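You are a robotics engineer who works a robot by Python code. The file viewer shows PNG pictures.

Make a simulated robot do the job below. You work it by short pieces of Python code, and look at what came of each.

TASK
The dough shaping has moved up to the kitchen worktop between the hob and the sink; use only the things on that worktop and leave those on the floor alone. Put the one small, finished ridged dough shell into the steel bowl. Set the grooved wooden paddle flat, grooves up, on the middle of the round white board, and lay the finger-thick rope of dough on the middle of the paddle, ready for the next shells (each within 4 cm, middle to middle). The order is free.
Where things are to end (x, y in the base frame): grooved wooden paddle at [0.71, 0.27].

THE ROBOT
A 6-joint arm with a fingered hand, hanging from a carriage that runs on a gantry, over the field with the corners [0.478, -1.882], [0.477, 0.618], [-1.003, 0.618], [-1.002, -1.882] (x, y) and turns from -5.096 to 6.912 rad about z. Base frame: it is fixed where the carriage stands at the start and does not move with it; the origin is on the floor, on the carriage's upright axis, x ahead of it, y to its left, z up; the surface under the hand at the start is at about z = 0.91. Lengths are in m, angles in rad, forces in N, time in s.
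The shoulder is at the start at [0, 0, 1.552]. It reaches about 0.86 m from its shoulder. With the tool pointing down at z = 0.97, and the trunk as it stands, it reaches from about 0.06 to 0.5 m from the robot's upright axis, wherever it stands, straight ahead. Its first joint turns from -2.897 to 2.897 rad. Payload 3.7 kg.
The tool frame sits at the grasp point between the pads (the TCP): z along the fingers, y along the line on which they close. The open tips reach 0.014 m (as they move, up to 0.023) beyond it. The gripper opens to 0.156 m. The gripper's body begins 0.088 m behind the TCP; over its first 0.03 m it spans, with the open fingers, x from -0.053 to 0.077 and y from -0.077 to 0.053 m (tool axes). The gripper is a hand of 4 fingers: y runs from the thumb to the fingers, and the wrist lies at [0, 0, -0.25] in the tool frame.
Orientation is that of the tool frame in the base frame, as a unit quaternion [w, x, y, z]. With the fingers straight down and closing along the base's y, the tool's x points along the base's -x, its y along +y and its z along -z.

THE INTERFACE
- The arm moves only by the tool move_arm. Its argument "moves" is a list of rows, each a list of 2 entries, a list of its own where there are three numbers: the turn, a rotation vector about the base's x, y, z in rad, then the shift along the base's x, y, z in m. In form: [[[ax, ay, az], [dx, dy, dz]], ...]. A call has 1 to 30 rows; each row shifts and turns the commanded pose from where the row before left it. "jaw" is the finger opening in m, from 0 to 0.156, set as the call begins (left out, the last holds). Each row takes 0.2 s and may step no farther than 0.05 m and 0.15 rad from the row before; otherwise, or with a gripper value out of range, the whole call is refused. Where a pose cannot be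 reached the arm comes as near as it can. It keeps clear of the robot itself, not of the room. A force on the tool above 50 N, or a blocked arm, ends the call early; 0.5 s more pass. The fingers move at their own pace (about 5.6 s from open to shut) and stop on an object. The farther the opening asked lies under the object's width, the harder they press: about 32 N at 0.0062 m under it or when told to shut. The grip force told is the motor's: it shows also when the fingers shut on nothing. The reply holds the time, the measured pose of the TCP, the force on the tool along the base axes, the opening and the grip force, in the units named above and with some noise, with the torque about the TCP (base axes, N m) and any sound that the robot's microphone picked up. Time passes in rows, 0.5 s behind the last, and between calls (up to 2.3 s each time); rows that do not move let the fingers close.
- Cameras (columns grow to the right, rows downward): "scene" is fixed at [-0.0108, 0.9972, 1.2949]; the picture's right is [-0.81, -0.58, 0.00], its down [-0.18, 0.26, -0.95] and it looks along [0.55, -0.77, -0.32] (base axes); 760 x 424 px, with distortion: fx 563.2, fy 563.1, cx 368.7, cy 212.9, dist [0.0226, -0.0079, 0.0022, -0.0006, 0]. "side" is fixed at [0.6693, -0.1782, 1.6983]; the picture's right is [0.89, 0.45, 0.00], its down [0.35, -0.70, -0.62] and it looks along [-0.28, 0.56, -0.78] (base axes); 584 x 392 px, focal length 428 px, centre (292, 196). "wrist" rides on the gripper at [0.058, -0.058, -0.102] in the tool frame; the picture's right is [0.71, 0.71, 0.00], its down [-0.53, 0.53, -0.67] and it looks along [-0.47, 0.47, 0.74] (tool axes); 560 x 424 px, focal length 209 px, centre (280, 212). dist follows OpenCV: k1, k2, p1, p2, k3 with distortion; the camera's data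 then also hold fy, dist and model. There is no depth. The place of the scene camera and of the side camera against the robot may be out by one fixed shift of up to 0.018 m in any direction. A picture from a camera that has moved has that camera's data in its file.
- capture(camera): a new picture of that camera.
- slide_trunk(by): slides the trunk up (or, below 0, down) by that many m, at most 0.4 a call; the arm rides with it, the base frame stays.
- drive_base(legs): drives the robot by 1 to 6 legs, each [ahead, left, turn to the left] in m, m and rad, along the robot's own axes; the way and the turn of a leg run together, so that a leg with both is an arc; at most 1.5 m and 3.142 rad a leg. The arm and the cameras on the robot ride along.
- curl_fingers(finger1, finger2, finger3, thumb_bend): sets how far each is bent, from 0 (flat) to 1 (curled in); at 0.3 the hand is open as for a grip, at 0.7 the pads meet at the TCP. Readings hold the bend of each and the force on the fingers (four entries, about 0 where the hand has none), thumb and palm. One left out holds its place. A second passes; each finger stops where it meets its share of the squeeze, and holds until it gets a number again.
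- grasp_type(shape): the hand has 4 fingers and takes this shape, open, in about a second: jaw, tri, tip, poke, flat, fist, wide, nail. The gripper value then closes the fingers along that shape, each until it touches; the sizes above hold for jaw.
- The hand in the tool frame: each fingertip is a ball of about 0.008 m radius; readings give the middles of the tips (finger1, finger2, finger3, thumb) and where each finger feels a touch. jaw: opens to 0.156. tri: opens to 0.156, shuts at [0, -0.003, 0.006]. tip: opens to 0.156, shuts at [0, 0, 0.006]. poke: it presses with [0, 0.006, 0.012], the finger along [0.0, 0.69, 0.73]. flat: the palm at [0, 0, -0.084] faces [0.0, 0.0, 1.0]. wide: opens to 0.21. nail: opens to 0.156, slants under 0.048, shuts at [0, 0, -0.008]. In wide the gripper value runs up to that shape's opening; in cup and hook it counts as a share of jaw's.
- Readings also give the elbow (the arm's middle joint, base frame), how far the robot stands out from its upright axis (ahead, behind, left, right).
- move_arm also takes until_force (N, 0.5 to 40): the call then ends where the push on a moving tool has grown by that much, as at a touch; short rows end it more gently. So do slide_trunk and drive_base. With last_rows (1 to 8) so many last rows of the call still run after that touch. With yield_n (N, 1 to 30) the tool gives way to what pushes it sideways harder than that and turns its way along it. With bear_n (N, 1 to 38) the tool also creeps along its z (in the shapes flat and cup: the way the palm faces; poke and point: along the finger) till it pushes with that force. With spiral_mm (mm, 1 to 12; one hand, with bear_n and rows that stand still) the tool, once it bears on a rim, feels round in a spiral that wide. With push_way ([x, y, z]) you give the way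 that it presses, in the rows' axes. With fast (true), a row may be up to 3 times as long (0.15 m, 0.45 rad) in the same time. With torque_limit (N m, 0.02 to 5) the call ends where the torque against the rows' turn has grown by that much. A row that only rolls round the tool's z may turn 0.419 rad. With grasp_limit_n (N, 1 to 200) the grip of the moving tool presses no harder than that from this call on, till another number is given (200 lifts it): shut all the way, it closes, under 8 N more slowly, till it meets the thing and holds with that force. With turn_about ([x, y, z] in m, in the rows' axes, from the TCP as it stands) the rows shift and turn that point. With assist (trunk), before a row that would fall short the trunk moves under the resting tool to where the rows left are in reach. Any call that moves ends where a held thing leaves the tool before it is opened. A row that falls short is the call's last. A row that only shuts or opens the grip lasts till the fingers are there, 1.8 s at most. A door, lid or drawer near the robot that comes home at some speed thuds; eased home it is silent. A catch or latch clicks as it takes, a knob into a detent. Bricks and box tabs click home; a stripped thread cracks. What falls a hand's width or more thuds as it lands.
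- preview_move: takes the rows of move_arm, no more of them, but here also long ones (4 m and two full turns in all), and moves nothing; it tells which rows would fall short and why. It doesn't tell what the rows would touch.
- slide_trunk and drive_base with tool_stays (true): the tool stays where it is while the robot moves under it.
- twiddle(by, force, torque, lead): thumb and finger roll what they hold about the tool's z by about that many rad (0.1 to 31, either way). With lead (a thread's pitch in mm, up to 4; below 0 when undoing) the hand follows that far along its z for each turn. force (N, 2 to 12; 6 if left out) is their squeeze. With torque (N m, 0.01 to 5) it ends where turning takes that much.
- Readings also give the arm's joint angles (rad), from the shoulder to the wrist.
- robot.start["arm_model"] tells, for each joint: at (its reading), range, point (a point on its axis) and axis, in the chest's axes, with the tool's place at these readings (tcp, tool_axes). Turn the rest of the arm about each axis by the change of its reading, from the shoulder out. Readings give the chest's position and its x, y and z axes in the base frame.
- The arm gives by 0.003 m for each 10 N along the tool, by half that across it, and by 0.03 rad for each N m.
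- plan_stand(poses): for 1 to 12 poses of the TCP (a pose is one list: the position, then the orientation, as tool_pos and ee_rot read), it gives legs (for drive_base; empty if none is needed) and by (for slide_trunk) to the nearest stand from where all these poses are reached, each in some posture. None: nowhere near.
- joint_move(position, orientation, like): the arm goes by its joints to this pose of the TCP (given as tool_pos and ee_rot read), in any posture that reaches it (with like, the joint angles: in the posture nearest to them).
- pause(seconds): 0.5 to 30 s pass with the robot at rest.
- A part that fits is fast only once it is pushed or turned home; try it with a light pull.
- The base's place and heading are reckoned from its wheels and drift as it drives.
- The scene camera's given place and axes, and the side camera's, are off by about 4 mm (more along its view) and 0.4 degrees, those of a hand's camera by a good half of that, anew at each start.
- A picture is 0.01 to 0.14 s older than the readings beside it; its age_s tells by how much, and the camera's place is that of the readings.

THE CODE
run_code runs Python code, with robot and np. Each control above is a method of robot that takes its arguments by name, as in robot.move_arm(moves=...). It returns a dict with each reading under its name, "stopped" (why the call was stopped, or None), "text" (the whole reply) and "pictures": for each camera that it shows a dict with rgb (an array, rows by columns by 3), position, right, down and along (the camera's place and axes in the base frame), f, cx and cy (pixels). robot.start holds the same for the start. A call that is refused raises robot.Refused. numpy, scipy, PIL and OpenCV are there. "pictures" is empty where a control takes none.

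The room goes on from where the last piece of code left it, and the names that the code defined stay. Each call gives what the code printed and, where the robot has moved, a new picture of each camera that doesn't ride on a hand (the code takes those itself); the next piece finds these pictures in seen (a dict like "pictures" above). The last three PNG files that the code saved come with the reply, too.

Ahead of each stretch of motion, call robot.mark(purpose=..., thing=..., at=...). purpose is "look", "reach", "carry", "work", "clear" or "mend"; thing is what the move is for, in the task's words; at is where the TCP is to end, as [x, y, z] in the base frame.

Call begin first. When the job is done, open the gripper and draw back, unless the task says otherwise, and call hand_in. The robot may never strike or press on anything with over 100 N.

Request:
begin()

```text
The code runs in /workdir/runs/start0.
clock: 0.0
tool_pos: [0.3775, 0.3388, 1.1538]
ee_rot: [-0.001, 0.0, 1.0, 0.0]
ft_force: [1.1, -1.1, -0.9]
moment: [0.01, -0.01, -0.01]
opening: 0.1558
grasp_force: 0.1
shape: jaw
bend: [0.3, 0.3, 0.3, 0.3]
finger forces: [0.0, 0.1, 0.0, 0.0, 0.1, 0.1]
fingertips: [[0.0859, -0.0004, 0.0054], [0.0006, 0.0858, 0.0057], [-0.0857, 0.0002, 0.0054], [0.0003, -0.0869, 0.006]]
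joint angles: [-0.731, 0.73, 0.0, 1.281, 0.0, -2.011, -0.84]
elbow: [0.1847, 0.1687, 1.3242]
trunk travel left (down, up): [-0.619, 0.06]
robot x, y, heading: [0.002, 0.0004, 0.001]
stands out: [0.473, 0.094, 0.434, 0.094]
chest position: [-0.0002, -0.0001, 1.5525]
chest axes: [[1.0, 0.0, 0.0], [0.0, 1.0, 0.0], [0.0, 0.0, 1.0]]
at 0 s; pictures: scene, side
```

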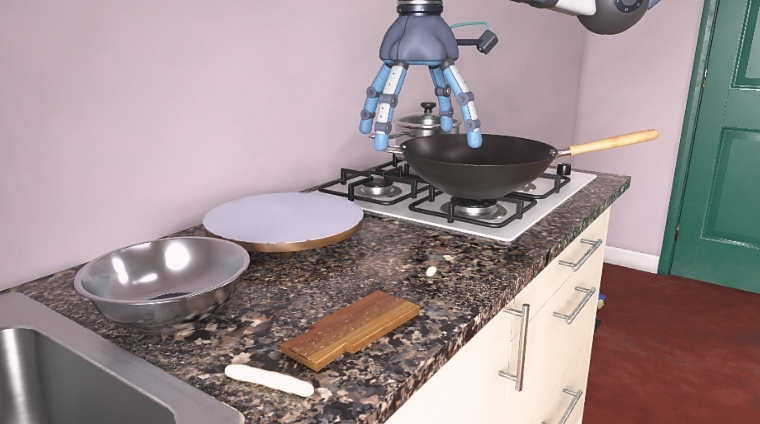

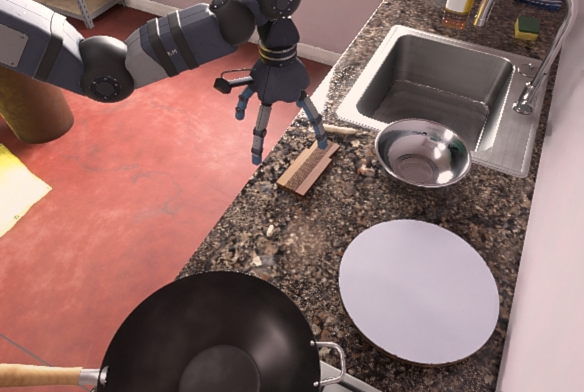

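```python
from PIL import Image
import cv2, json
print(robot.start.keys())
print(robot.start['arm_model'])
P={}
for c in ['scene','side','wrist']:
    r=robot.capture(camera=c)
    P[c]=r['pictures'][c]
    print(c,{k:v for k,v in P[c].items() if k!='rgb'})
def up(p,name,box=None,s=3):
    im=Image.fromarray(p['rgb'] if isinstance(p,dict) else p)
    if box: im=im.crop(box)
    im=im.resize((int(im.width*s),int(im.height*s)),Image.BICUBIC)
    im.save(name)
up(P['scene'],'a.png',(200,240,480,424),4)
up(P['side'],'b.png',(220,100,400,290),5)
up(P['wrist'],'c.png',None,2)
```

```text
dict_keys(['stopped', 'text', 'clock', 'tool_pos', 'ee_rot', 'ft_force', 'moment', 'opening', 'grasp_force', 'shape', 'bend', 'finger forces', 'fingertips', 'joint angles', 'elbow', 'trunk travel left (down, up)', 'robot x, y, heading', 'stands out', 'chest position', 'chest axes', 'pictures', 'arm_model'])
{'at': [-0.73094, 0.72867, 0.0, 1.28177, -0.00017, -2.0101, -0.83985], 'range': [[-2.86234, 2.86234], [-1.15192, 2.16421], [0.0, 0.0], [0.03491, 2.56563], [-1.46608, 1.46608], [-2.00713, 2.00713], [-3.00197, 3.00197]], 'point': [[0.0, 0.0, 0.0984], [0.0, 0.0, 0.0], [0.0505, 0.0453, -0.0759], [0.1878, 0.1684, -0.2298], [0.3286, 0.2946, -0.1796], [0.3778, 0.3388, -0.1485], [0.3779, 0.3388, -0.2185]], 'axis': [[0.0, 0.0, -1.0], [0.6676, -0.7445, 0.0], [0.0, 0.0, 0.0], [0.6676, -0.7445, 0.0], [0.317, 0.2842, -0.9049], [0.6677, -0.7445, 0.0001], [0.0004, 0.0003, -1.0]], 'slides': [False, False, False, False, False, False, False], 'tcp': [0.3779, 0.3389, -0.3988], 'tool_axes': [[-1.0, -0.0001, -0.0004], [-0.0001, 1.0, 0.0003], [0.0004, 0.0003, -1.0]]}
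scene {'position': array([-0.0108,  0.9972,  1.2949]), 'right': array([-0.8135, -0.5816,  0.    ]), 'down': array([-0.1833,  0.2564, -0.949 ]), 'along': array([ 0.552 , -0.772 , -0.3152]), 'f': 563.2, 'cx': 368.7, 'cy': 212.9, 'fy': 563.1, 'dist': array([ 0.0226, -0.0079,  0.0022, -0.0006,  0.    ]), 'model': 'radial', 'age_s': 0.078}
side {'position': array([ 0.6693, -0.1782,  1.6983]), 'right': array([0.8927, 0.4507, 0.    ]), 'down': array([ 0.3519, -0.697 , -0.6248]), 'along': array([-0.2816,  0.5577, -0.7808]), 'f': 428.0, 'cx': 292.0, 'cy': 196.0, 'age_s': 0.048}
wrist {'position': array([0.3203, 0.2804, 1.2564]), 'right': array([-7.063e-01,  7.079e-01,  6.000e-04]), 'down': array([0.5268, 0.5251, 0.6683]), 'along': array([ 0.4727,  0.4724, -0.7439]), 'f': 209.2, 'cx': 280.0, 'cy': 212.0, 'age_s': 0.026}
at 0 s; pictures: a.png, b.png, c.png
```

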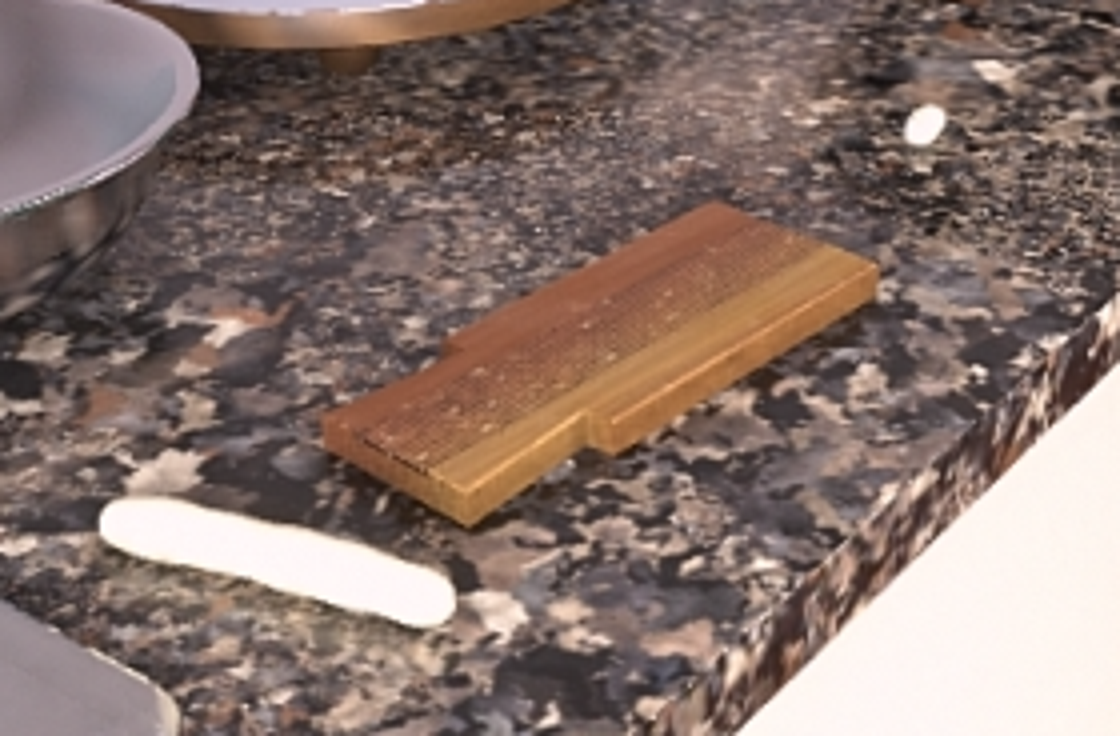

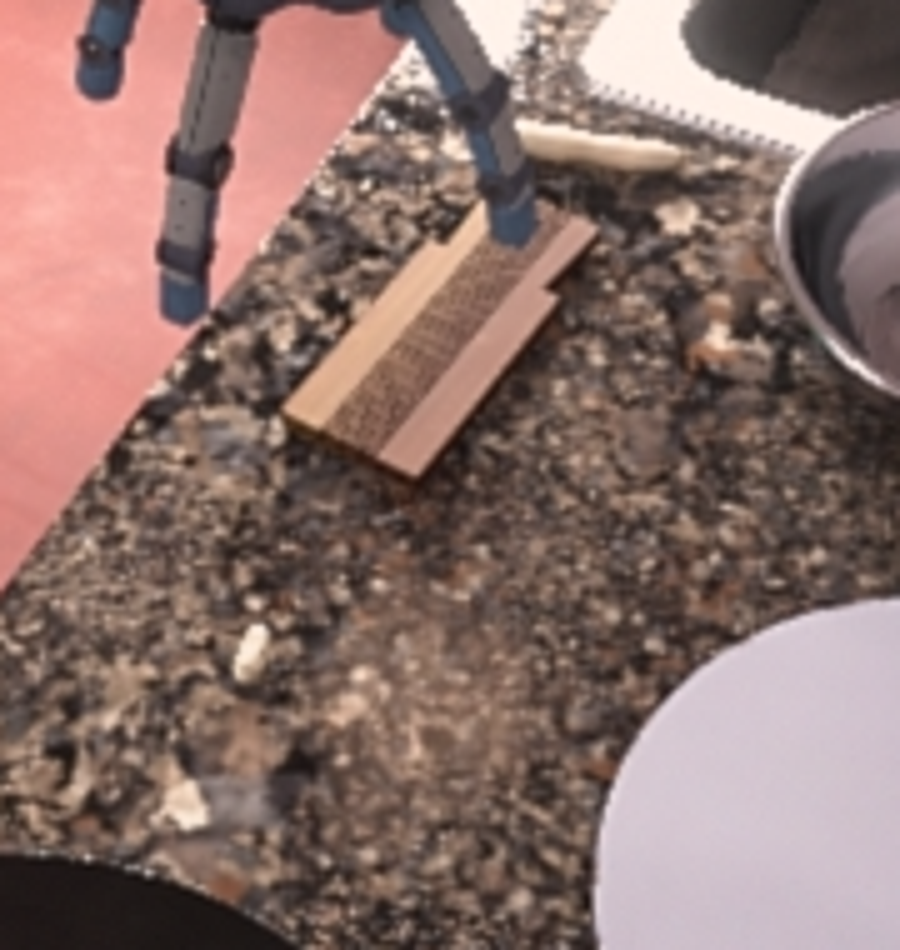

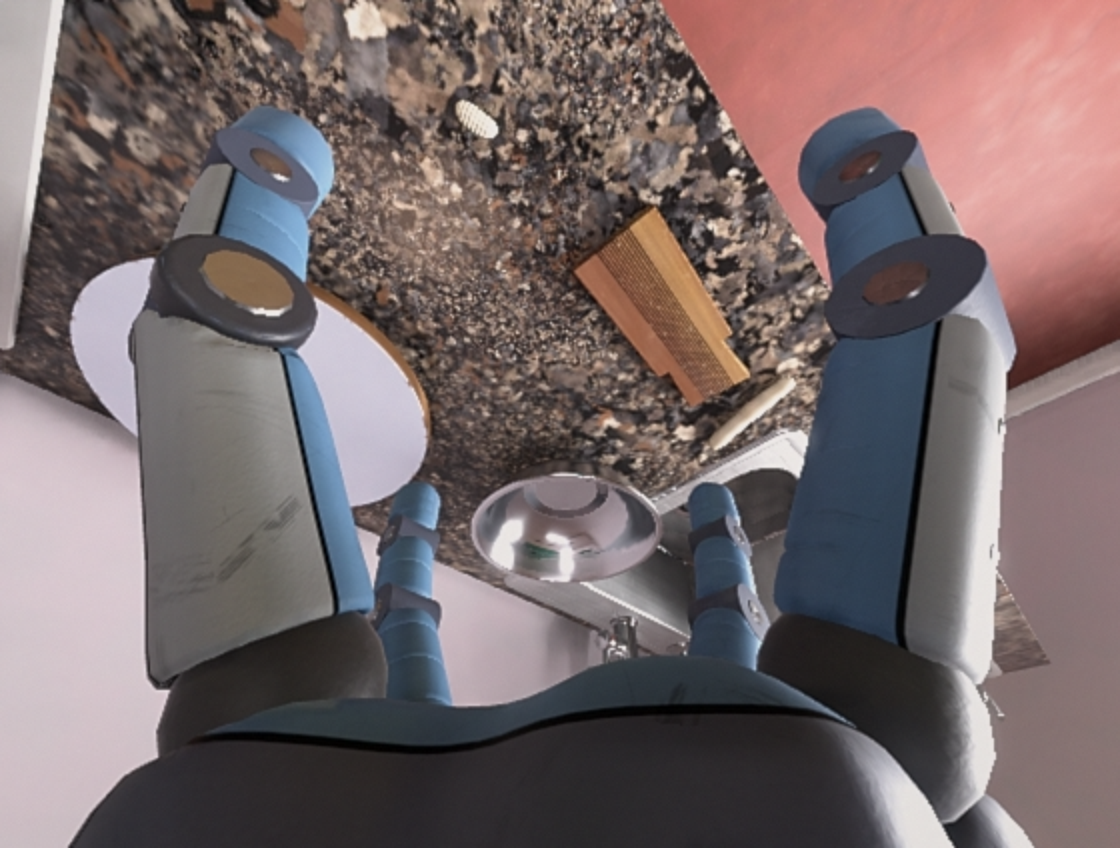

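```python
def ray(p,u,v):
    if 'dist' in p:
        K=np.array([[p['f'],0,p['cx']],[0,p['fy'],p['cy']],[0,0,1.]])
        x,y=cv2.undistortPoints(np.array([[[u,v]]],float),K,np.array(p['dist']))[0,0]
    else:
        x,y=(u-p['cx'])/p['f'],(v-p['cy'])/p['f']
    d=np.array(p['along'])+x*np.array(p['right'])+y*np.array(p['down'])
    return np.array(p['position']),d/np.linalg.norm(d)
def onz(p,u,v,z):
    o,d=ray(p,u,v); return o+d*(z-o[2])/d[2]
def proj(p,X):
    q=np.array(X)-p['position']; x,y,z=q@p['right'],q@p['down'],q@p['along']
    if 'dist' in p:
        K=np.array([[p['f'],0,p['cx']],[0,p['fy'],p['cy']],[0,0,1.]])
        return cv2.projectPoints(np.array([[x,y,z]]),np.zeros(3),np.zeros(3),K,np.array(p['dist']))[0][0,0]
    return np.array([p['cx']+p['f']*x/z,p['cy']+p['f']*y/z])
def tri(obs):
    A=np.zeros((3,3));b=np.zeros(3);rs=[]
    for p,u,v in obs:
        o,d=ray(p,u,v);M=np.eye(3)-np.outer(d,d);A+=M;b+=M@o;rs.append((o,M))
    X=np.linalg.solve(A,b)
    return X,[round(float(np.linalg.norm(M@(X-o))),4) for o,M in rs]
np.set_printoptions(precision=4,suppress=True)
sc=lambda u,v:(P['scene'],200+u/4-.5,240+v/4-.5)
sd=lambda u,v:(P['side'],220+u/5-.5,100+v/5-.5)
wr=lambda u,v:(P['wrist'],u/2-.5,v/2-.5)
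feat={'shell':[sc(925,125),sd(252,653),wr(476,119)],
'padA':[sc(878,265),sd(283,411),wr(655,208)],
'padB':[sc(716,202),sd(416,477),wr(575,270)],
'padC':[sc(325,415),sd(598,230),wr(694,406)],
'padD':[sc(469,489),wr(750,375)],
'ropeE':[sc(103,520),sd(683,158),wr(711,447)],
'ropeF':[sc(452,600),wr(794,380)]}
for k,o in feat.items():
    print(k,tri(o),[onz(*x,0.92) for x in o])
up(P['wrist'],'c.png',(270,90,420,240),7)
up(P['scene'],'a.png',(50,160,400,350),3)
up(P['side'],'b.png',(320,100,520,380),4)
```

```text
shell (array([0.387 , 0.2675, 0.9227]), [0.0019, 0.0029, 0.0047]) [array([0.3923, 0.2614, 0.92  ]), array([0.3885, 0.2706, 0.92  ]), array([0.3833, 0.2653, 0.92  ])]
padA (array([0.3363, 0.3909, 0.9289]), [0.0013, 0.0032, 0.0045]) [array([0.3465, 0.3755, 0.92  ]), array([0.3349, 0.3997, 0.92  ]), array([0.3329, 0.3912, 0.92  ])]
padB (array([0.4092, 0.3832, 0.9281]), [0.0018, 0.0039, 0.0053]) [array([0.4212, 0.3678, 0.92  ]), array([0.4094, 0.3919, 0.92  ]), array([0.4065, 0.3827, 0.92  ])]
padC (array([0.4217, 0.5714, 0.9273]), [0.0035, 0.0031, 0.0063]) [array([0.4359, 0.5604, 0.92  ]), array([0.4218, 0.5808, 0.92  ]), array([0.4178, 0.5731, 0.92  ])]
padD (array([0.36  , 0.5746, 0.9276]), [0.004, 0.004]) [array([0.373 , 0.5653, 0.92  ]), array([0.3573, 0.5784, 0.92  ])]
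ropeE (array([0.4411, 0.6423, 0.9231]), [0.0022, 0.004, 0.0059]) [array([0.4484, 0.6378, 0.92  ]), array([0.441, 0.651, 0.92 ]), array([0.4377, 0.6383, 0.92  ])]
ropeF (array([0.333 , 0.6132, 0.9245]), [0.004, 0.004]) [array([0.3421, 0.6084, 0.92  ]), array([0.3297, 0.6146, 0.92  ])]
at 0 s; pictures: c.png, a.png, b.png
```

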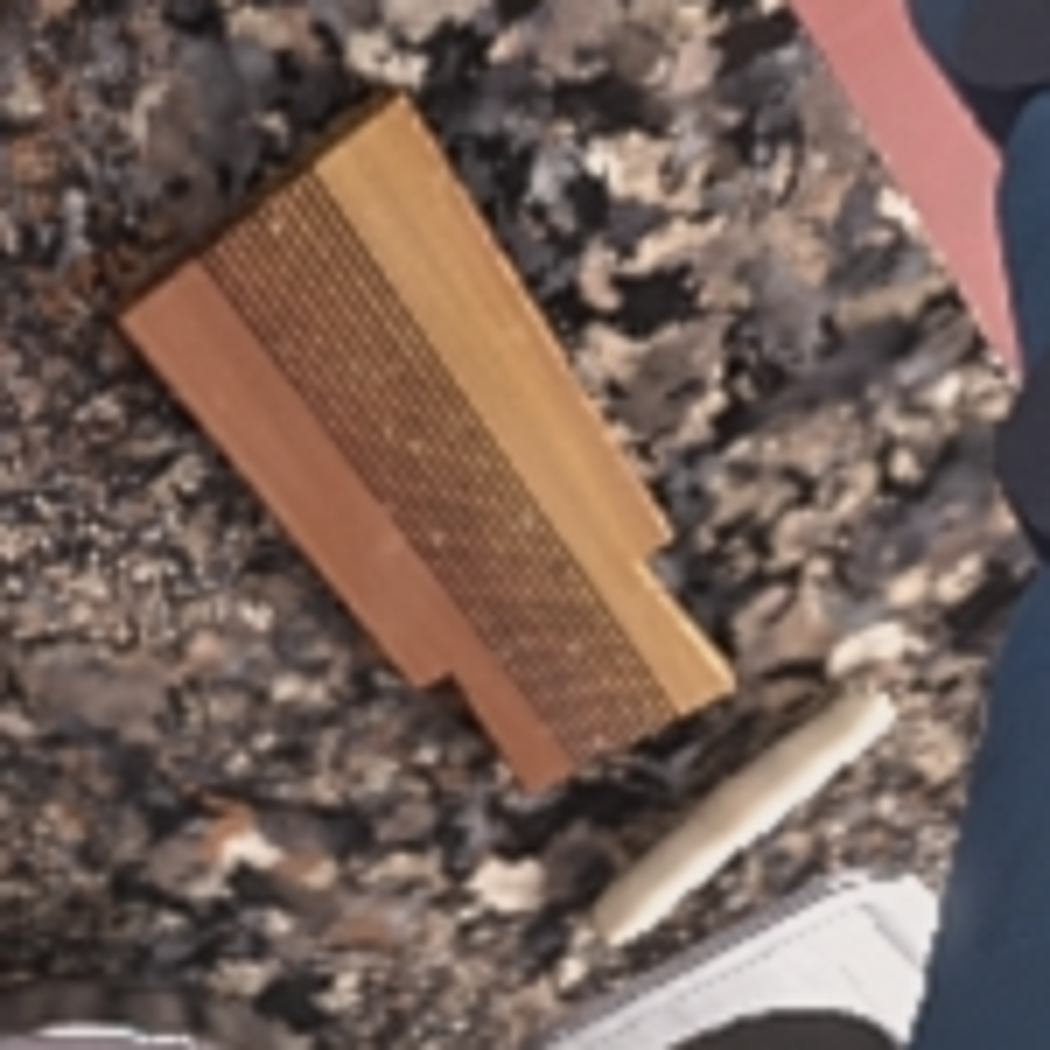

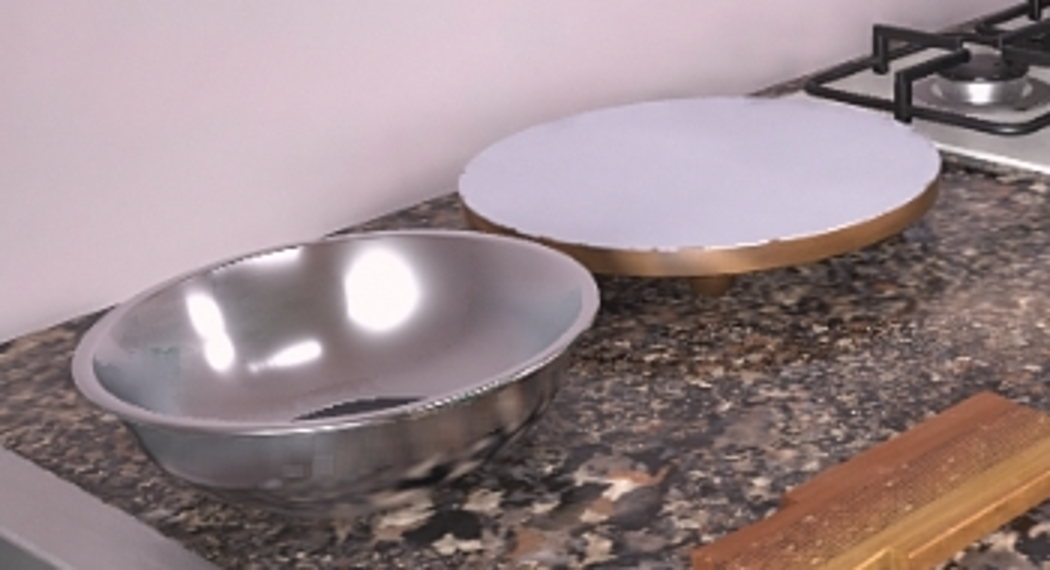

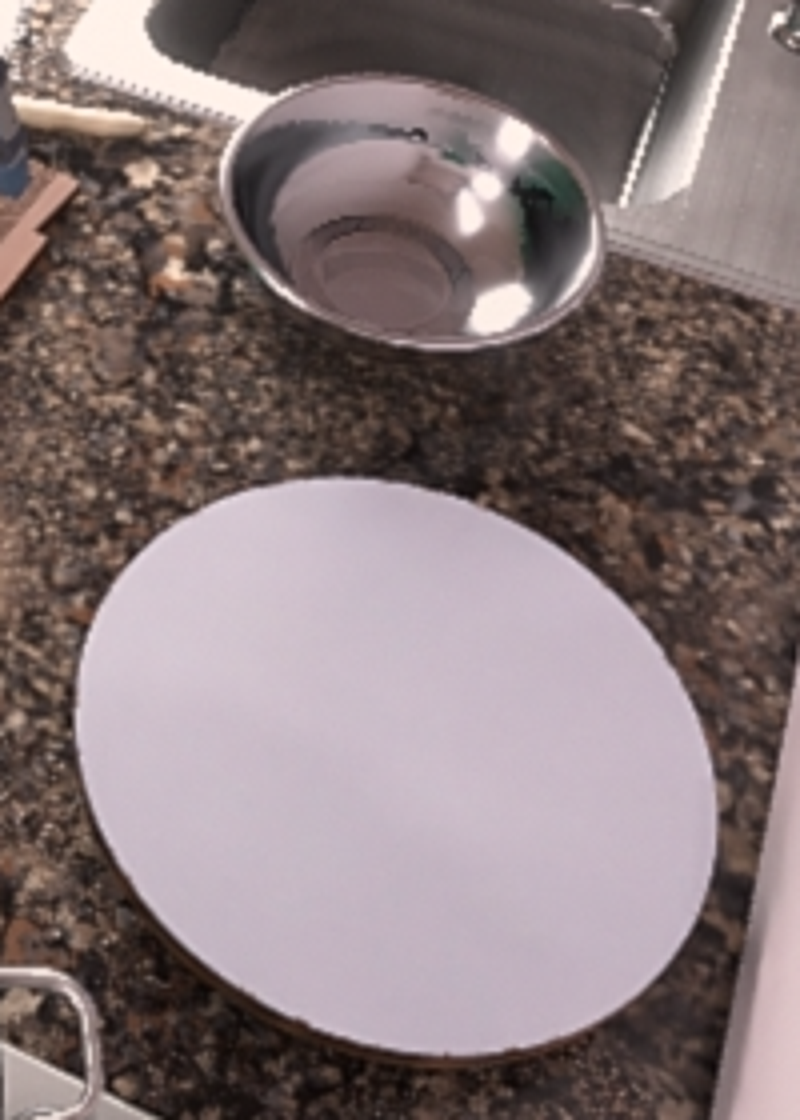

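```python
from PIL import ImageDraw
from scipy.spatial.transform import Rotation as Rot
from scipy.optimize import least_squares
def Rq(q): return Rot.from_quat([q[1],q[2],q[3],q[0]]).as_matrix()
def tips(r): return np.array(r['tool_pos'])+np.array(r['fingertips'])@Rq(r['ee_rot']).T
def over(p,name,box,s,pts,rad=None):
    im=Image.fromarray(p['rgb']).crop(box); im=im.resize((int(im.width*s),int(im.height*s)),Image.BICUBIC)
    d=ImageDraw.Draw(im)
    for X in pts:
        u,v=proj(p,X);u=(u+.5-box[0])*s;v=(v+.5-box[1])*s
        R=2 if rad is None else rad*p['f']/((X-p['position'])@p['along'])*s
        d.ellipse((u-R,v-R,u+R,v+R),outline=(0,255,0))
    im.save(name)
T=tips(robot.start);print(T)
over(P['scene'],'a.png',(340,60,500,170),6,T,0.008)
over(P['side'],'b.png',(220,80,350,180),8,T,0.008)
over(P['wrist'],'c.png',(0,0,560,424),2,T,0.008)
```

```text
[[0.2916 0.3384 1.1486]
 [0.3769 0.4246 1.1481]
 [0.4632 0.339  1.1482]
 [0.3772 0.2519 1.1478]]
at 0 s; pictures: a.png, b.png, c.png
```

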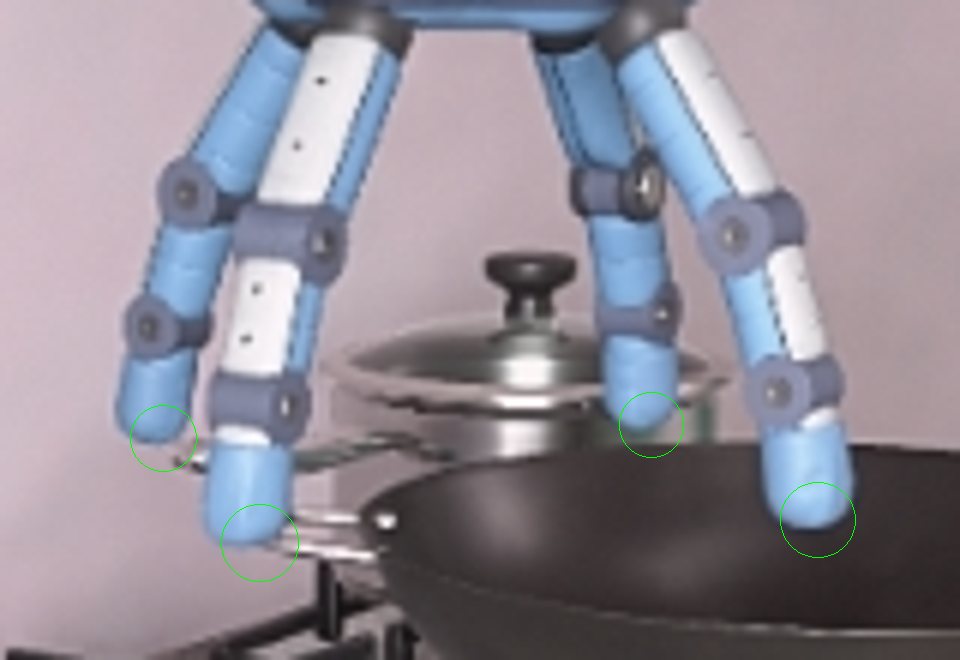

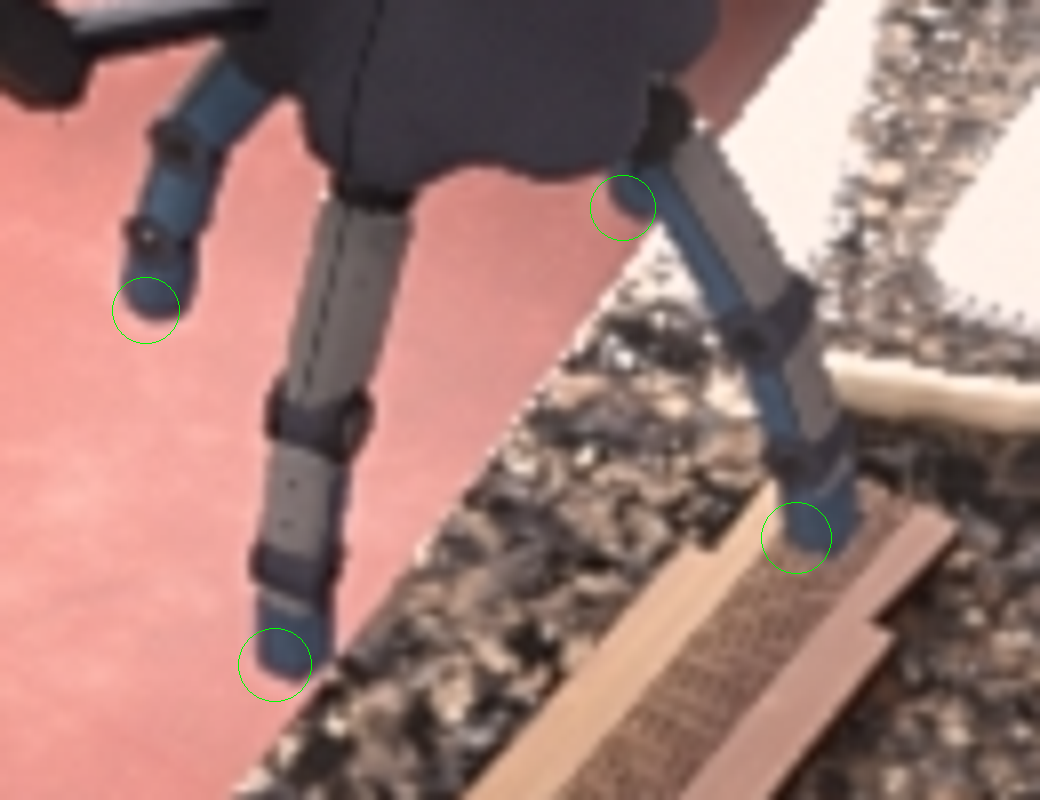

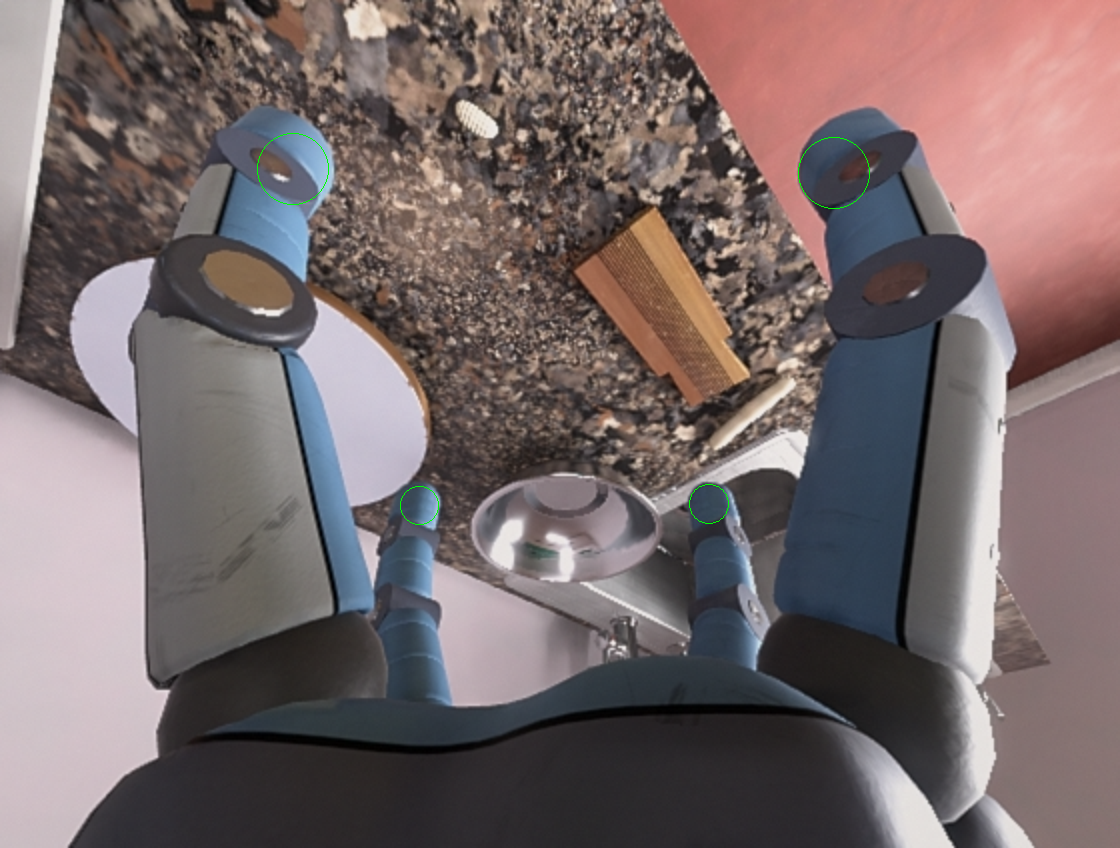

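```python
tipobs=[('scene',0,806,490),('scene',1,245,507),('scene',2,152,408),('scene',3,641,396),('side',0,157,287),('side',3,293,642),('side',2,821,520)]
def tob(c,u,v): return (340+u/6-.5,60+v/6-.5) if c=='scene' else (220+u/8-.5,80+v/8-.5)
w7=lambda u,v:(P['wrist'],270+u/7-.5,90+v/7-.5)
feat={'shell':[sc(925,125),sd(252,653),wr(476,119)],
'padA':[sc(878,265),sd(283,411),w7(402,94)],
'padB':[sc(716,202),sd(416,477),w7(120,320)],
'padC':[sc(325,415),sd(598,230),w7(532,793)],
'padD':[sc(469,489),w7(735,688)],
'shA':[sc(610,421),sd(432,241),w7(670,537)],
'shB':[sc(442,345),sd(557,296),w7(420,686)],
'spot':[sc(992,71),sd(186,805),wr(366,20)],
'spot2':[sc(165,472),sd(677,216),w7(508,882)],
'spot3':[sc(230,330),sd(718,336),w7(243,848)],
'spot4':[sc(497,612),w7(868,645)],
}
names=list(feat)
def adj(p,t,w):
    q=dict(p);R=Rot.from_rotvec(w).as_matrix()
    q['position']=np.array(p['position'])+t
    for k in('right','down','along'):q[k]=R@np.array(p[k])
    return q
def cname(p): return [c for c in P if P[c] is p][0]
def cams(x):
    return {'scene':adj(P['scene'],x[0:3]+x[3:6],x[6:9]),'side':adj(P['side'],x[0:3]+x[9:12],x[12:15]),'wrist':adj(P['wrist'],x[15:18],x[18:21])}
def res(x):
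    C=cams(x);r=list(x[0:3]/.01)+list(x[3:6]/.003)+list(x[6:9]/.005)+list(x[9:12]/.003)+list(x[12:15]/.005)+list(x[15:18]/.0015)+list(x[18:21]/.003)
    for c,i,u,v in tipobs: r+=list((proj(C[c],T[i])-tob(c,u,v))/.6)
    for j,n in enumerate(names):
        X=x[21+3*j:24+3*j]
        for p,u,v in feat[n]: r+=list((proj(C[cname(p)],X)-(u,v))/.5)
        if n.startswith('spot'): r.append((X[2]-x[-1])/.0005)
        if n[:3] in('pad','shA','shB'): r.append((X[2]-x[-2])/.0005)
    return np.array(r)
x0=np.r_[np.zeros(21),np.concatenate([tri(feat[n])[0] for n in names]),.925,.91]
s=least_squares(res,x0);x=s.x;print(s.cost,x[:21].reshape(-1,3),x[-2:])
F={n:x[21+3*j:24+3*j] for j,n in enumerate(names)}
for n in F:print(n,F[n])
C=cams(x);XC=x.copy()
def fix(p,c): return adj(p,XC[0:3]+XC[3:6],XC[6:9]) if c=='scene' else adj(p,XC[0:3]+XC[9:12],XC[12:15])
def fitc(obs,x0):
    def r(x): return [np.linalg.norm(onz(C[c],u,v,x[2])[:2]-x[:2])-x[3] for c,u,v in obs]
    s=least_squares(r,x0);return s.x,np.abs(s.fun).max()
a3=lambda u,v:('scene',50+u/3-.5,160+v/3-.5); b4=lambda u,v:('side',320+u/4-.5,100+v/4-.5)
print('board',fitc([a3(459,185),a3(700,97),a3(941,160),a3(680,250),a3(850,224),a3(550,122),b4(77,710),b4(340,477),b4(717,820),b4(460,1055),b4(600,570),b4(200,950)],[.71,.27,.95,.15]))
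print('bowl',fitc([a3(72,370),a3(400,230),a3(599,295),a3(270,433),a3(480,392),b4(220,185),b4(370,73),b4(605,240),b4(450,351)],[.65,.57,.98,.1]))
for u,v in[(459,103),(495,135),(468,127),(485,111)]: print(onz(C['wrist'],u/2-.5,v/2-.5,F['shell'][2]))
for u,v in[(607,935),(888,700),(735,805),(762,838)]: print('rope',onz(C['wrist'],*w7(u,v)[1:],x[-1]+.008))
for u,v in[(100,520),(455,600),(280,558)]: print('rope',onz(C['scene'],*sc(u,v)[1:],x[-1]+.008))
for u,v in[(0,598),(170,700),(130,665)]: print('sink',onz(C['scene'],*sc(u,v)[1:],x[-1]+.003))
print('wall',onz(C['side'],500,380,x[-1]),onz(C['side'],550,110,x[-1]))
print('edge',onz(C['side'],180,275,x[-1]),onz(C['side'],380,3,x[-1]))
up(P['wrist'],'c.png',(218,40,258,80),20)
up(P['scene'],'a.png',(415,255,447,287),20)
```

```text
11.60357168053356 [[-0.0034 -0.0009 -0.0072]
 [ 0.0004 -0.0001 -0.0003]
 [-0.0012  0.0006  0.0003]
 [-0.0007  0.     -0.0003]
 [-0.0012  0.0016 -0.0012]
 [ 0.0012  0.0009 -0.0005]
 [ 0.0007 -0.0016  0.0015]] [0.9228 0.9111]
shell [0.3856 0.2664 0.9166]
padA [0.3341 0.3905 0.9228]
padB [0.4078 0.3829 0.9228]
padC [0.4206 0.5707 0.9227]
padD [0.3589 0.5767 0.9232]
shA [0.3483 0.5237 0.9228]
shB [0.4207 0.5174 0.9224]
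spot [0.3949 0.1909 0.9112]
spot2 [0.4505 0.6081 0.9112]
spot3 [0.4991 0.5364 0.9111]
spot4 [0.3271 0.6022 0.9111]
board (array([0.7049, 0.2679, 0.9504, 0.1491]), np.float64(0.0039264293363815705))
bowl (array([0.617 , 0.585 , 0.9806, 0.1108]), np.float64(0.0017811249528169038))
[0.3867 0.2535 0.9166]
[0.3836 0.2807 0.9166]
[0.3929 0.2652 0.9166]
[0.3781 0.2679 0.9166]
rope [0.4373 0.6426 0.9191]
rope [0.3311 0.6161 0.9191]
rope [0.3807 0.6212 0.9191]
rope [0.3814 0.6392 0.9191]
rope [0.438  0.6433 0.9191]
rope [0.3323 0.6132 0.9191]
rope [0.3838 0.6268 0.9191]
sink [0.4378 0.6784 0.9141]
sink [0.3686 0.6808 0.9141]
sink [0.3875 0.6773 0.9141]
wall [0.8896 0.1739 0.9111] [0.8859 0.9707 0.9111]
edge [0.2724 0.0913 0.9111] [0.2652 1.3253 0.9111]
at 0 s; pictures: c.png, a.png
```

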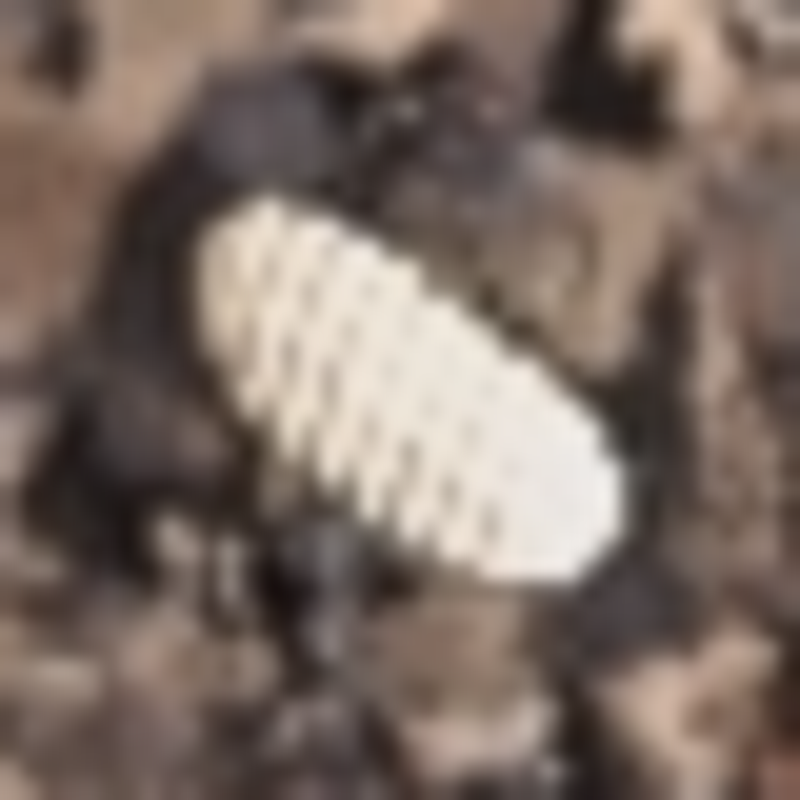

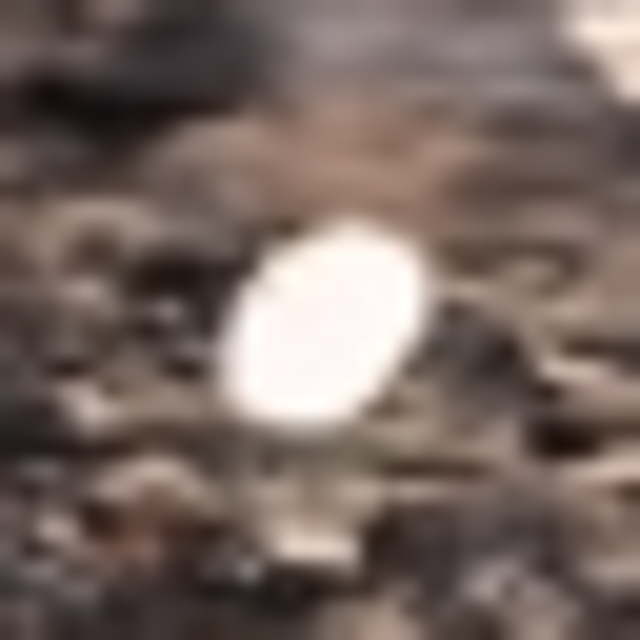

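```python
R0=np.diag([-1.,1,-1])
def Ry(deg): return Rot.from_euler('z',deg,degrees=True).as_matrix()@R0
def quat(R):
    q=Rot.from_matrix(R).as_quat();return [float(q[3]),float(q[0]),float(q[1]),float(q[2])]
def state(): return robot.capture(camera='wrist')
def show(r):
    for k in['stopped','clock','tool_pos','ee_rot','ft_force','moment','opening','grasp_force','bend','finger forces','fingertips','joint angles','robot x, y, heading','chest position']: print(k,r.get(k))
def rows(p0,Rs,way,Re,step=.04,rstep=.13,blend=.04,turn=(0,1)):
    pts=[np.array(p0,float)]+[np.array(w,float) for w in way];path=[pts[0]]
    for i in range(1,len(pts)-1):
        a,b,c=pts[i-1:i+2];la,lc=np.linalg.norm(a-b),np.linalg.norm(c-b)
        A=b+(a-b)/la*min(blend,la*(.7 if i==1 else .5));Cc=b+(c-b)/lc*min(blend,lc*(.7 if i==len(pts)-2 else .5))
        path+=[(1-t)**2*A+2*t*(1-t)*b+t*t*Cc for t in np.linspace(0,1,12)]
    path=np.array(path+[pts[-1]]);S=np.r_[0,np.cumsum(np.linalg.norm(np.diff(path,axis=0),axis=1))]
    w=Rot.from_matrix(Re@Rs.T).as_rotvec()
    for n in range(2,31):
        v=np.minimum(1,np.minimum(np.arange(n)+.7,n-np.arange(n)-.3)/2.7);f=np.r_[0,np.cumsum(v)/v.sum()]
        g=np.clip((f-turn[0])/(turn[1]-turn[0]),0,1)
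        if np.diff(f).max()*S[-1]<=step and np.diff(g).max()*np.linalg.norm(w)<=rstep:break
    Q=np.array([np.interp(f*S[-1],S,path[:,k]) for k in range(3)]).T
    return [[(w*dg).tolist(),d.tolist()] for dg,d in zip(np.diff(g),np.diff(Q,axis=0))]
poses=[[.378,.461,.93]+quat(Ry(-50.7)),[.706,.25,.97]+quat(Ry(-50.7)),[.3855,.2667,.925]+quat(Ry(-38)),[.617,.585,.93]+quat(Ry(-35)),[.384,.629,.925]+quat(Ry(-30)),[.708,.27,.975]+quat(Ry(39)),[.5,.45,1.03]+quat(Ry(-35))]
print(robot.plan_stand(poses=poses)['text'])
r=state();print(r['text'])
r=robot.start
m=rows(r['tool_pos'],Rq(r['ee_rot']),[[.375,.36,1.03]],Ry(-50.7))
print(len(m),robot.preview_move(moves=m)['text'])
```

```text
legs: [[0.375, 0.375, 0.0]]
by: 0.0
taken
10 every row is in reach
fingertips at the last pose, as now bent (base frame): [[0.321, 0.426, 1.024], [0.442, 0.414, 1.024], [0.43, 0.293, 1.024], [0.309, 0.305, 1.024]]
at 0 s; pictures: scene, side
```

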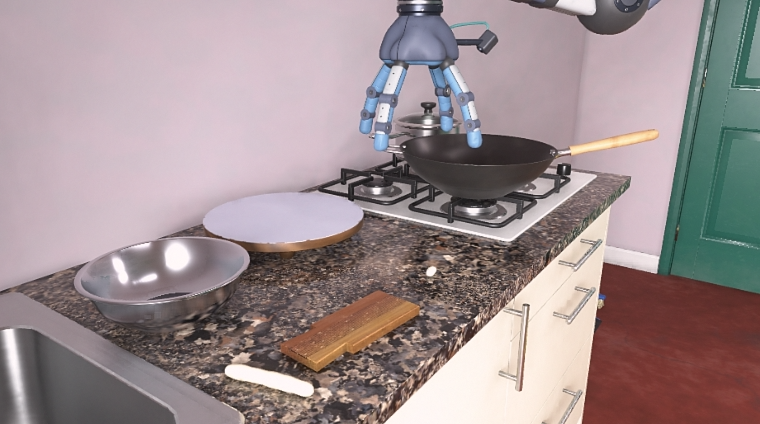

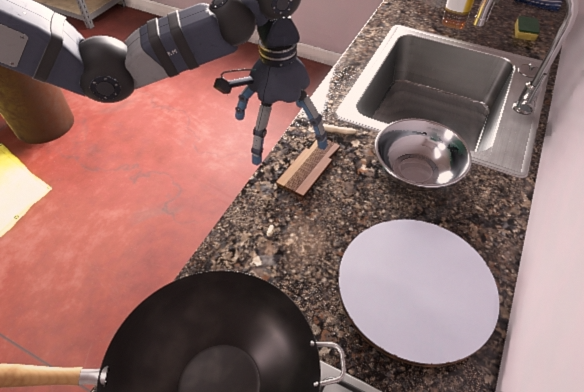

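```python
robot.mark(purpose='reach',thing='grooved wooden paddle',at=[.378,.461,.933])
r=robot.move_arm(moves=m,jaw=.14);show(r)
W1=state()['pictures']['wrist'];r1=r
if not r['stopped']:
    r=robot.drive_base(legs=[[.24,.34,0]],tool_stays=True);show(r)
W2=state()['pictures']['wrist'];r2=r
up(W1,'a.png',None,2);up(W2,'b.png',None,2)
```

```text
stopped None
clock 2.4
tool_pos [0.3758, 0.3597, 1.0308]
ee_rot [0.0, 0.428, 0.904, 0.001]
ft_force [-0.8, 0.5, -0.6]
moment [0.02, 0.0, -0.02]
opening 0.1383
grasp_force 0.0
bend [0.34, 0.34, 0.34, 0.35]
finger forces [0.0, 0.0, 0.1, 0.0, 0.1, 0.1]
fingertips [[0.0779, 0.0003, 0.006], [-0.0006, 0.078, 0.0056], [-0.0779, 0.0004, 0.0056], [-0.0001, -0.078, 0.0057]]
joint angles [-0.766, 0.75, 0.0, 0.775, 0.012, -1.525, 0.07]
robot x, y, heading [0.002, 0.0004, 0.001]
chest position [-0.0002, -0.0001, 1.5525]
stopped None
clock 3.4
tool_pos [0.375, 0.3595, 1.0312]
ee_rot [0.0, 0.428, 0.904, 0.0]
ft_force [-0.2, 0.4, 0.2]
moment [-0.03, 0.0, -0.02]
opening 0.1383
grasp_force 0.0
bend [0.34, 0.34, 0.34, 0.35]
finger forces [0.0, 0.0, 0.0, 0.0, 0.1, 0.1]
fingertips [[0.0779, 0.0003, 0.006], [-0.0006, 0.078, 0.0056], [-0.0779, 0.0004, 0.0056], [-0.0001, -0.078, 0.0057]]
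joint angles [-0.794, 0.709, 0.0, 0.859, 0.239, -1.567, -0.131]
robot x, y, heading [0.006, 0.0115, -0.001]
chest position [0.0053, 0.0071, 1.5521]
at 3 s; pictures: scene, side, a.png, b.png
```

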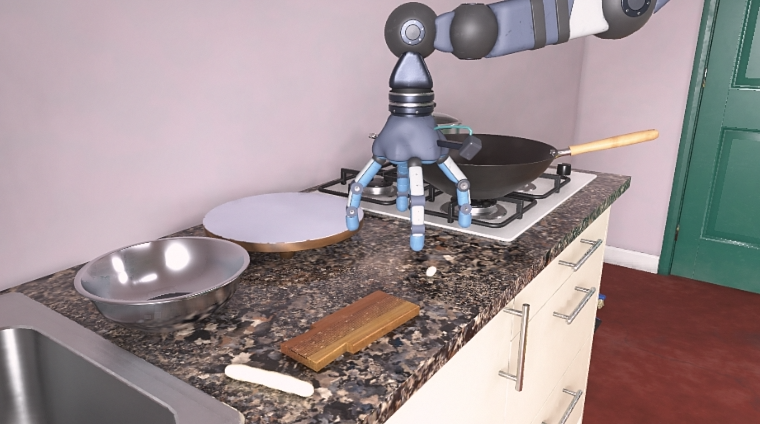

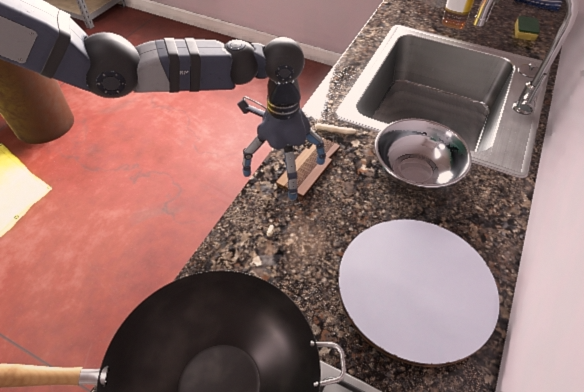

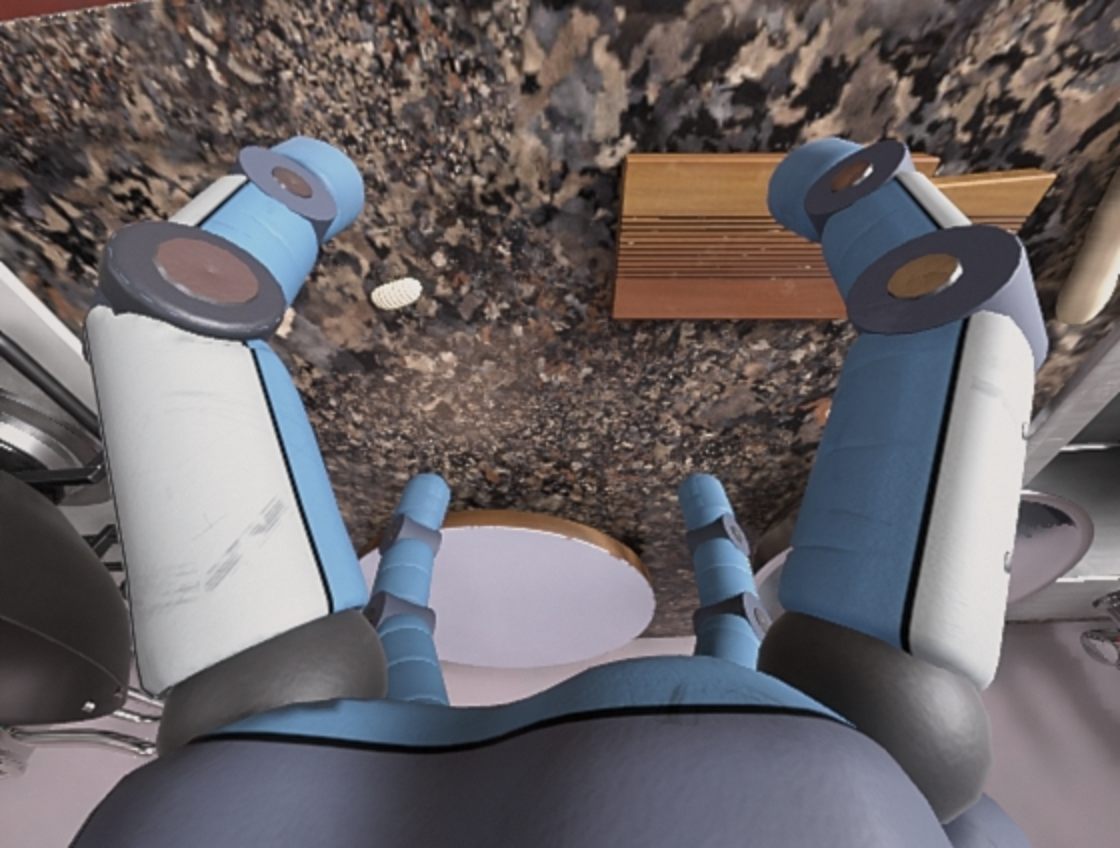

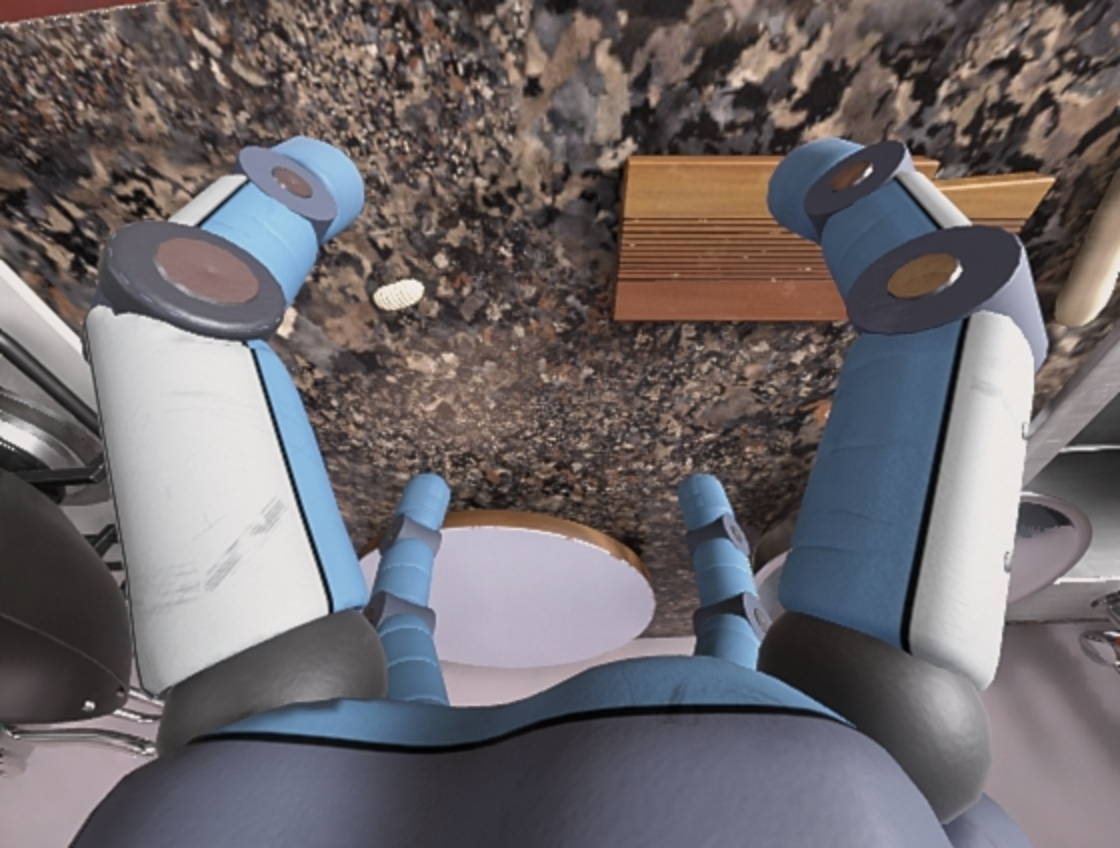

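```python
print(r1['text']);print(r2['text'])
```

```text
clock: 2.4
tool_pos: [0.3758, 0.3597, 1.0308]
ee_rot: [0.0, 0.428, 0.904, 0.001]
ft_force: [-0.8, 0.5, -0.6]
moment: [0.02, 0.0, -0.02]
opening: 0.1383
grasp_force: 0.0
shape: jaw
bend: [0.34, 0.34, 0.34, 0.35]
finger forces: [0.0, 0.0, 0.1, 0.0, 0.1, 0.1]
fingertips: [[0.0779, 0.0003, 0.006], [-0.0006, 0.078, 0.0056], [-0.0779, 0.0004, 0.0056], [-0.0001, -0.078, 0.0057]]
joint angles: [-0.766, 0.75, 0.0, 0.775, 0.012, -1.525, 0.07]
elbow: [0.1844, 0.1781, 1.3293]
joints allow a turn about the tool's z of: [2.967, -3.142]
trunk travel left (down, up): [-0.619, 0.06]
robot x, y, heading: [0.002, 0.0004, 0.001]
stands out: [0.452, 0.094, 0.436, 0.094]
chest position: [-0.0002, -0.0001, 1.5525]
chest axes: [[1.0, 0.0, 0.0], [0.0, 1.0, 0.0], [0.0, 0.0, 1.0]]
clock: 3.4
tool_pos: [0.375, 0.3595, 1.0312]
ee_rot: [0.0, 0.428, 0.904, 0.0]
ft_force: [-0.2, 0.4, 0.2]
moment: [-0.03, 0.0, -0.02]
opening: 0.1383
grasp_force: 0.0
shape: jaw
bend: [0.34, 0.34, 0.34, 0.35]
finger forces: [0.0, 0.0, 0.0, 0.0, 0.1, 0.1]
fingertips: [[0.0779, 0.0003, 0.006], [-0.0006, 0.078, 0.0056], [-0.0779, 0.0004, 0.0056], [-0.0001, -0.078, 0.0057]]
joint angles: [-0.794, 0.709, 0.0, 0.859, 0.239, -1.567, -0.131]
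elbow: [0.1787, 0.1825, 1.3173]
trunk travel left (down, up): [-0.619, 0.06]
robot x, y, heading: [0.006, 0.0115, -0.001]
stands out: [0.446, 0.094, 0.428, 0.094]
chest position: [0.0053, 0.0071, 1.5521]
chest axes: [[1.0, 0.0, 0.0], [0.0, 1.0, 0.0], [0.0, 0.0, 1.0]]
cut short: leg 1
at 3 s; pictures: none, as the robot has not moved
```

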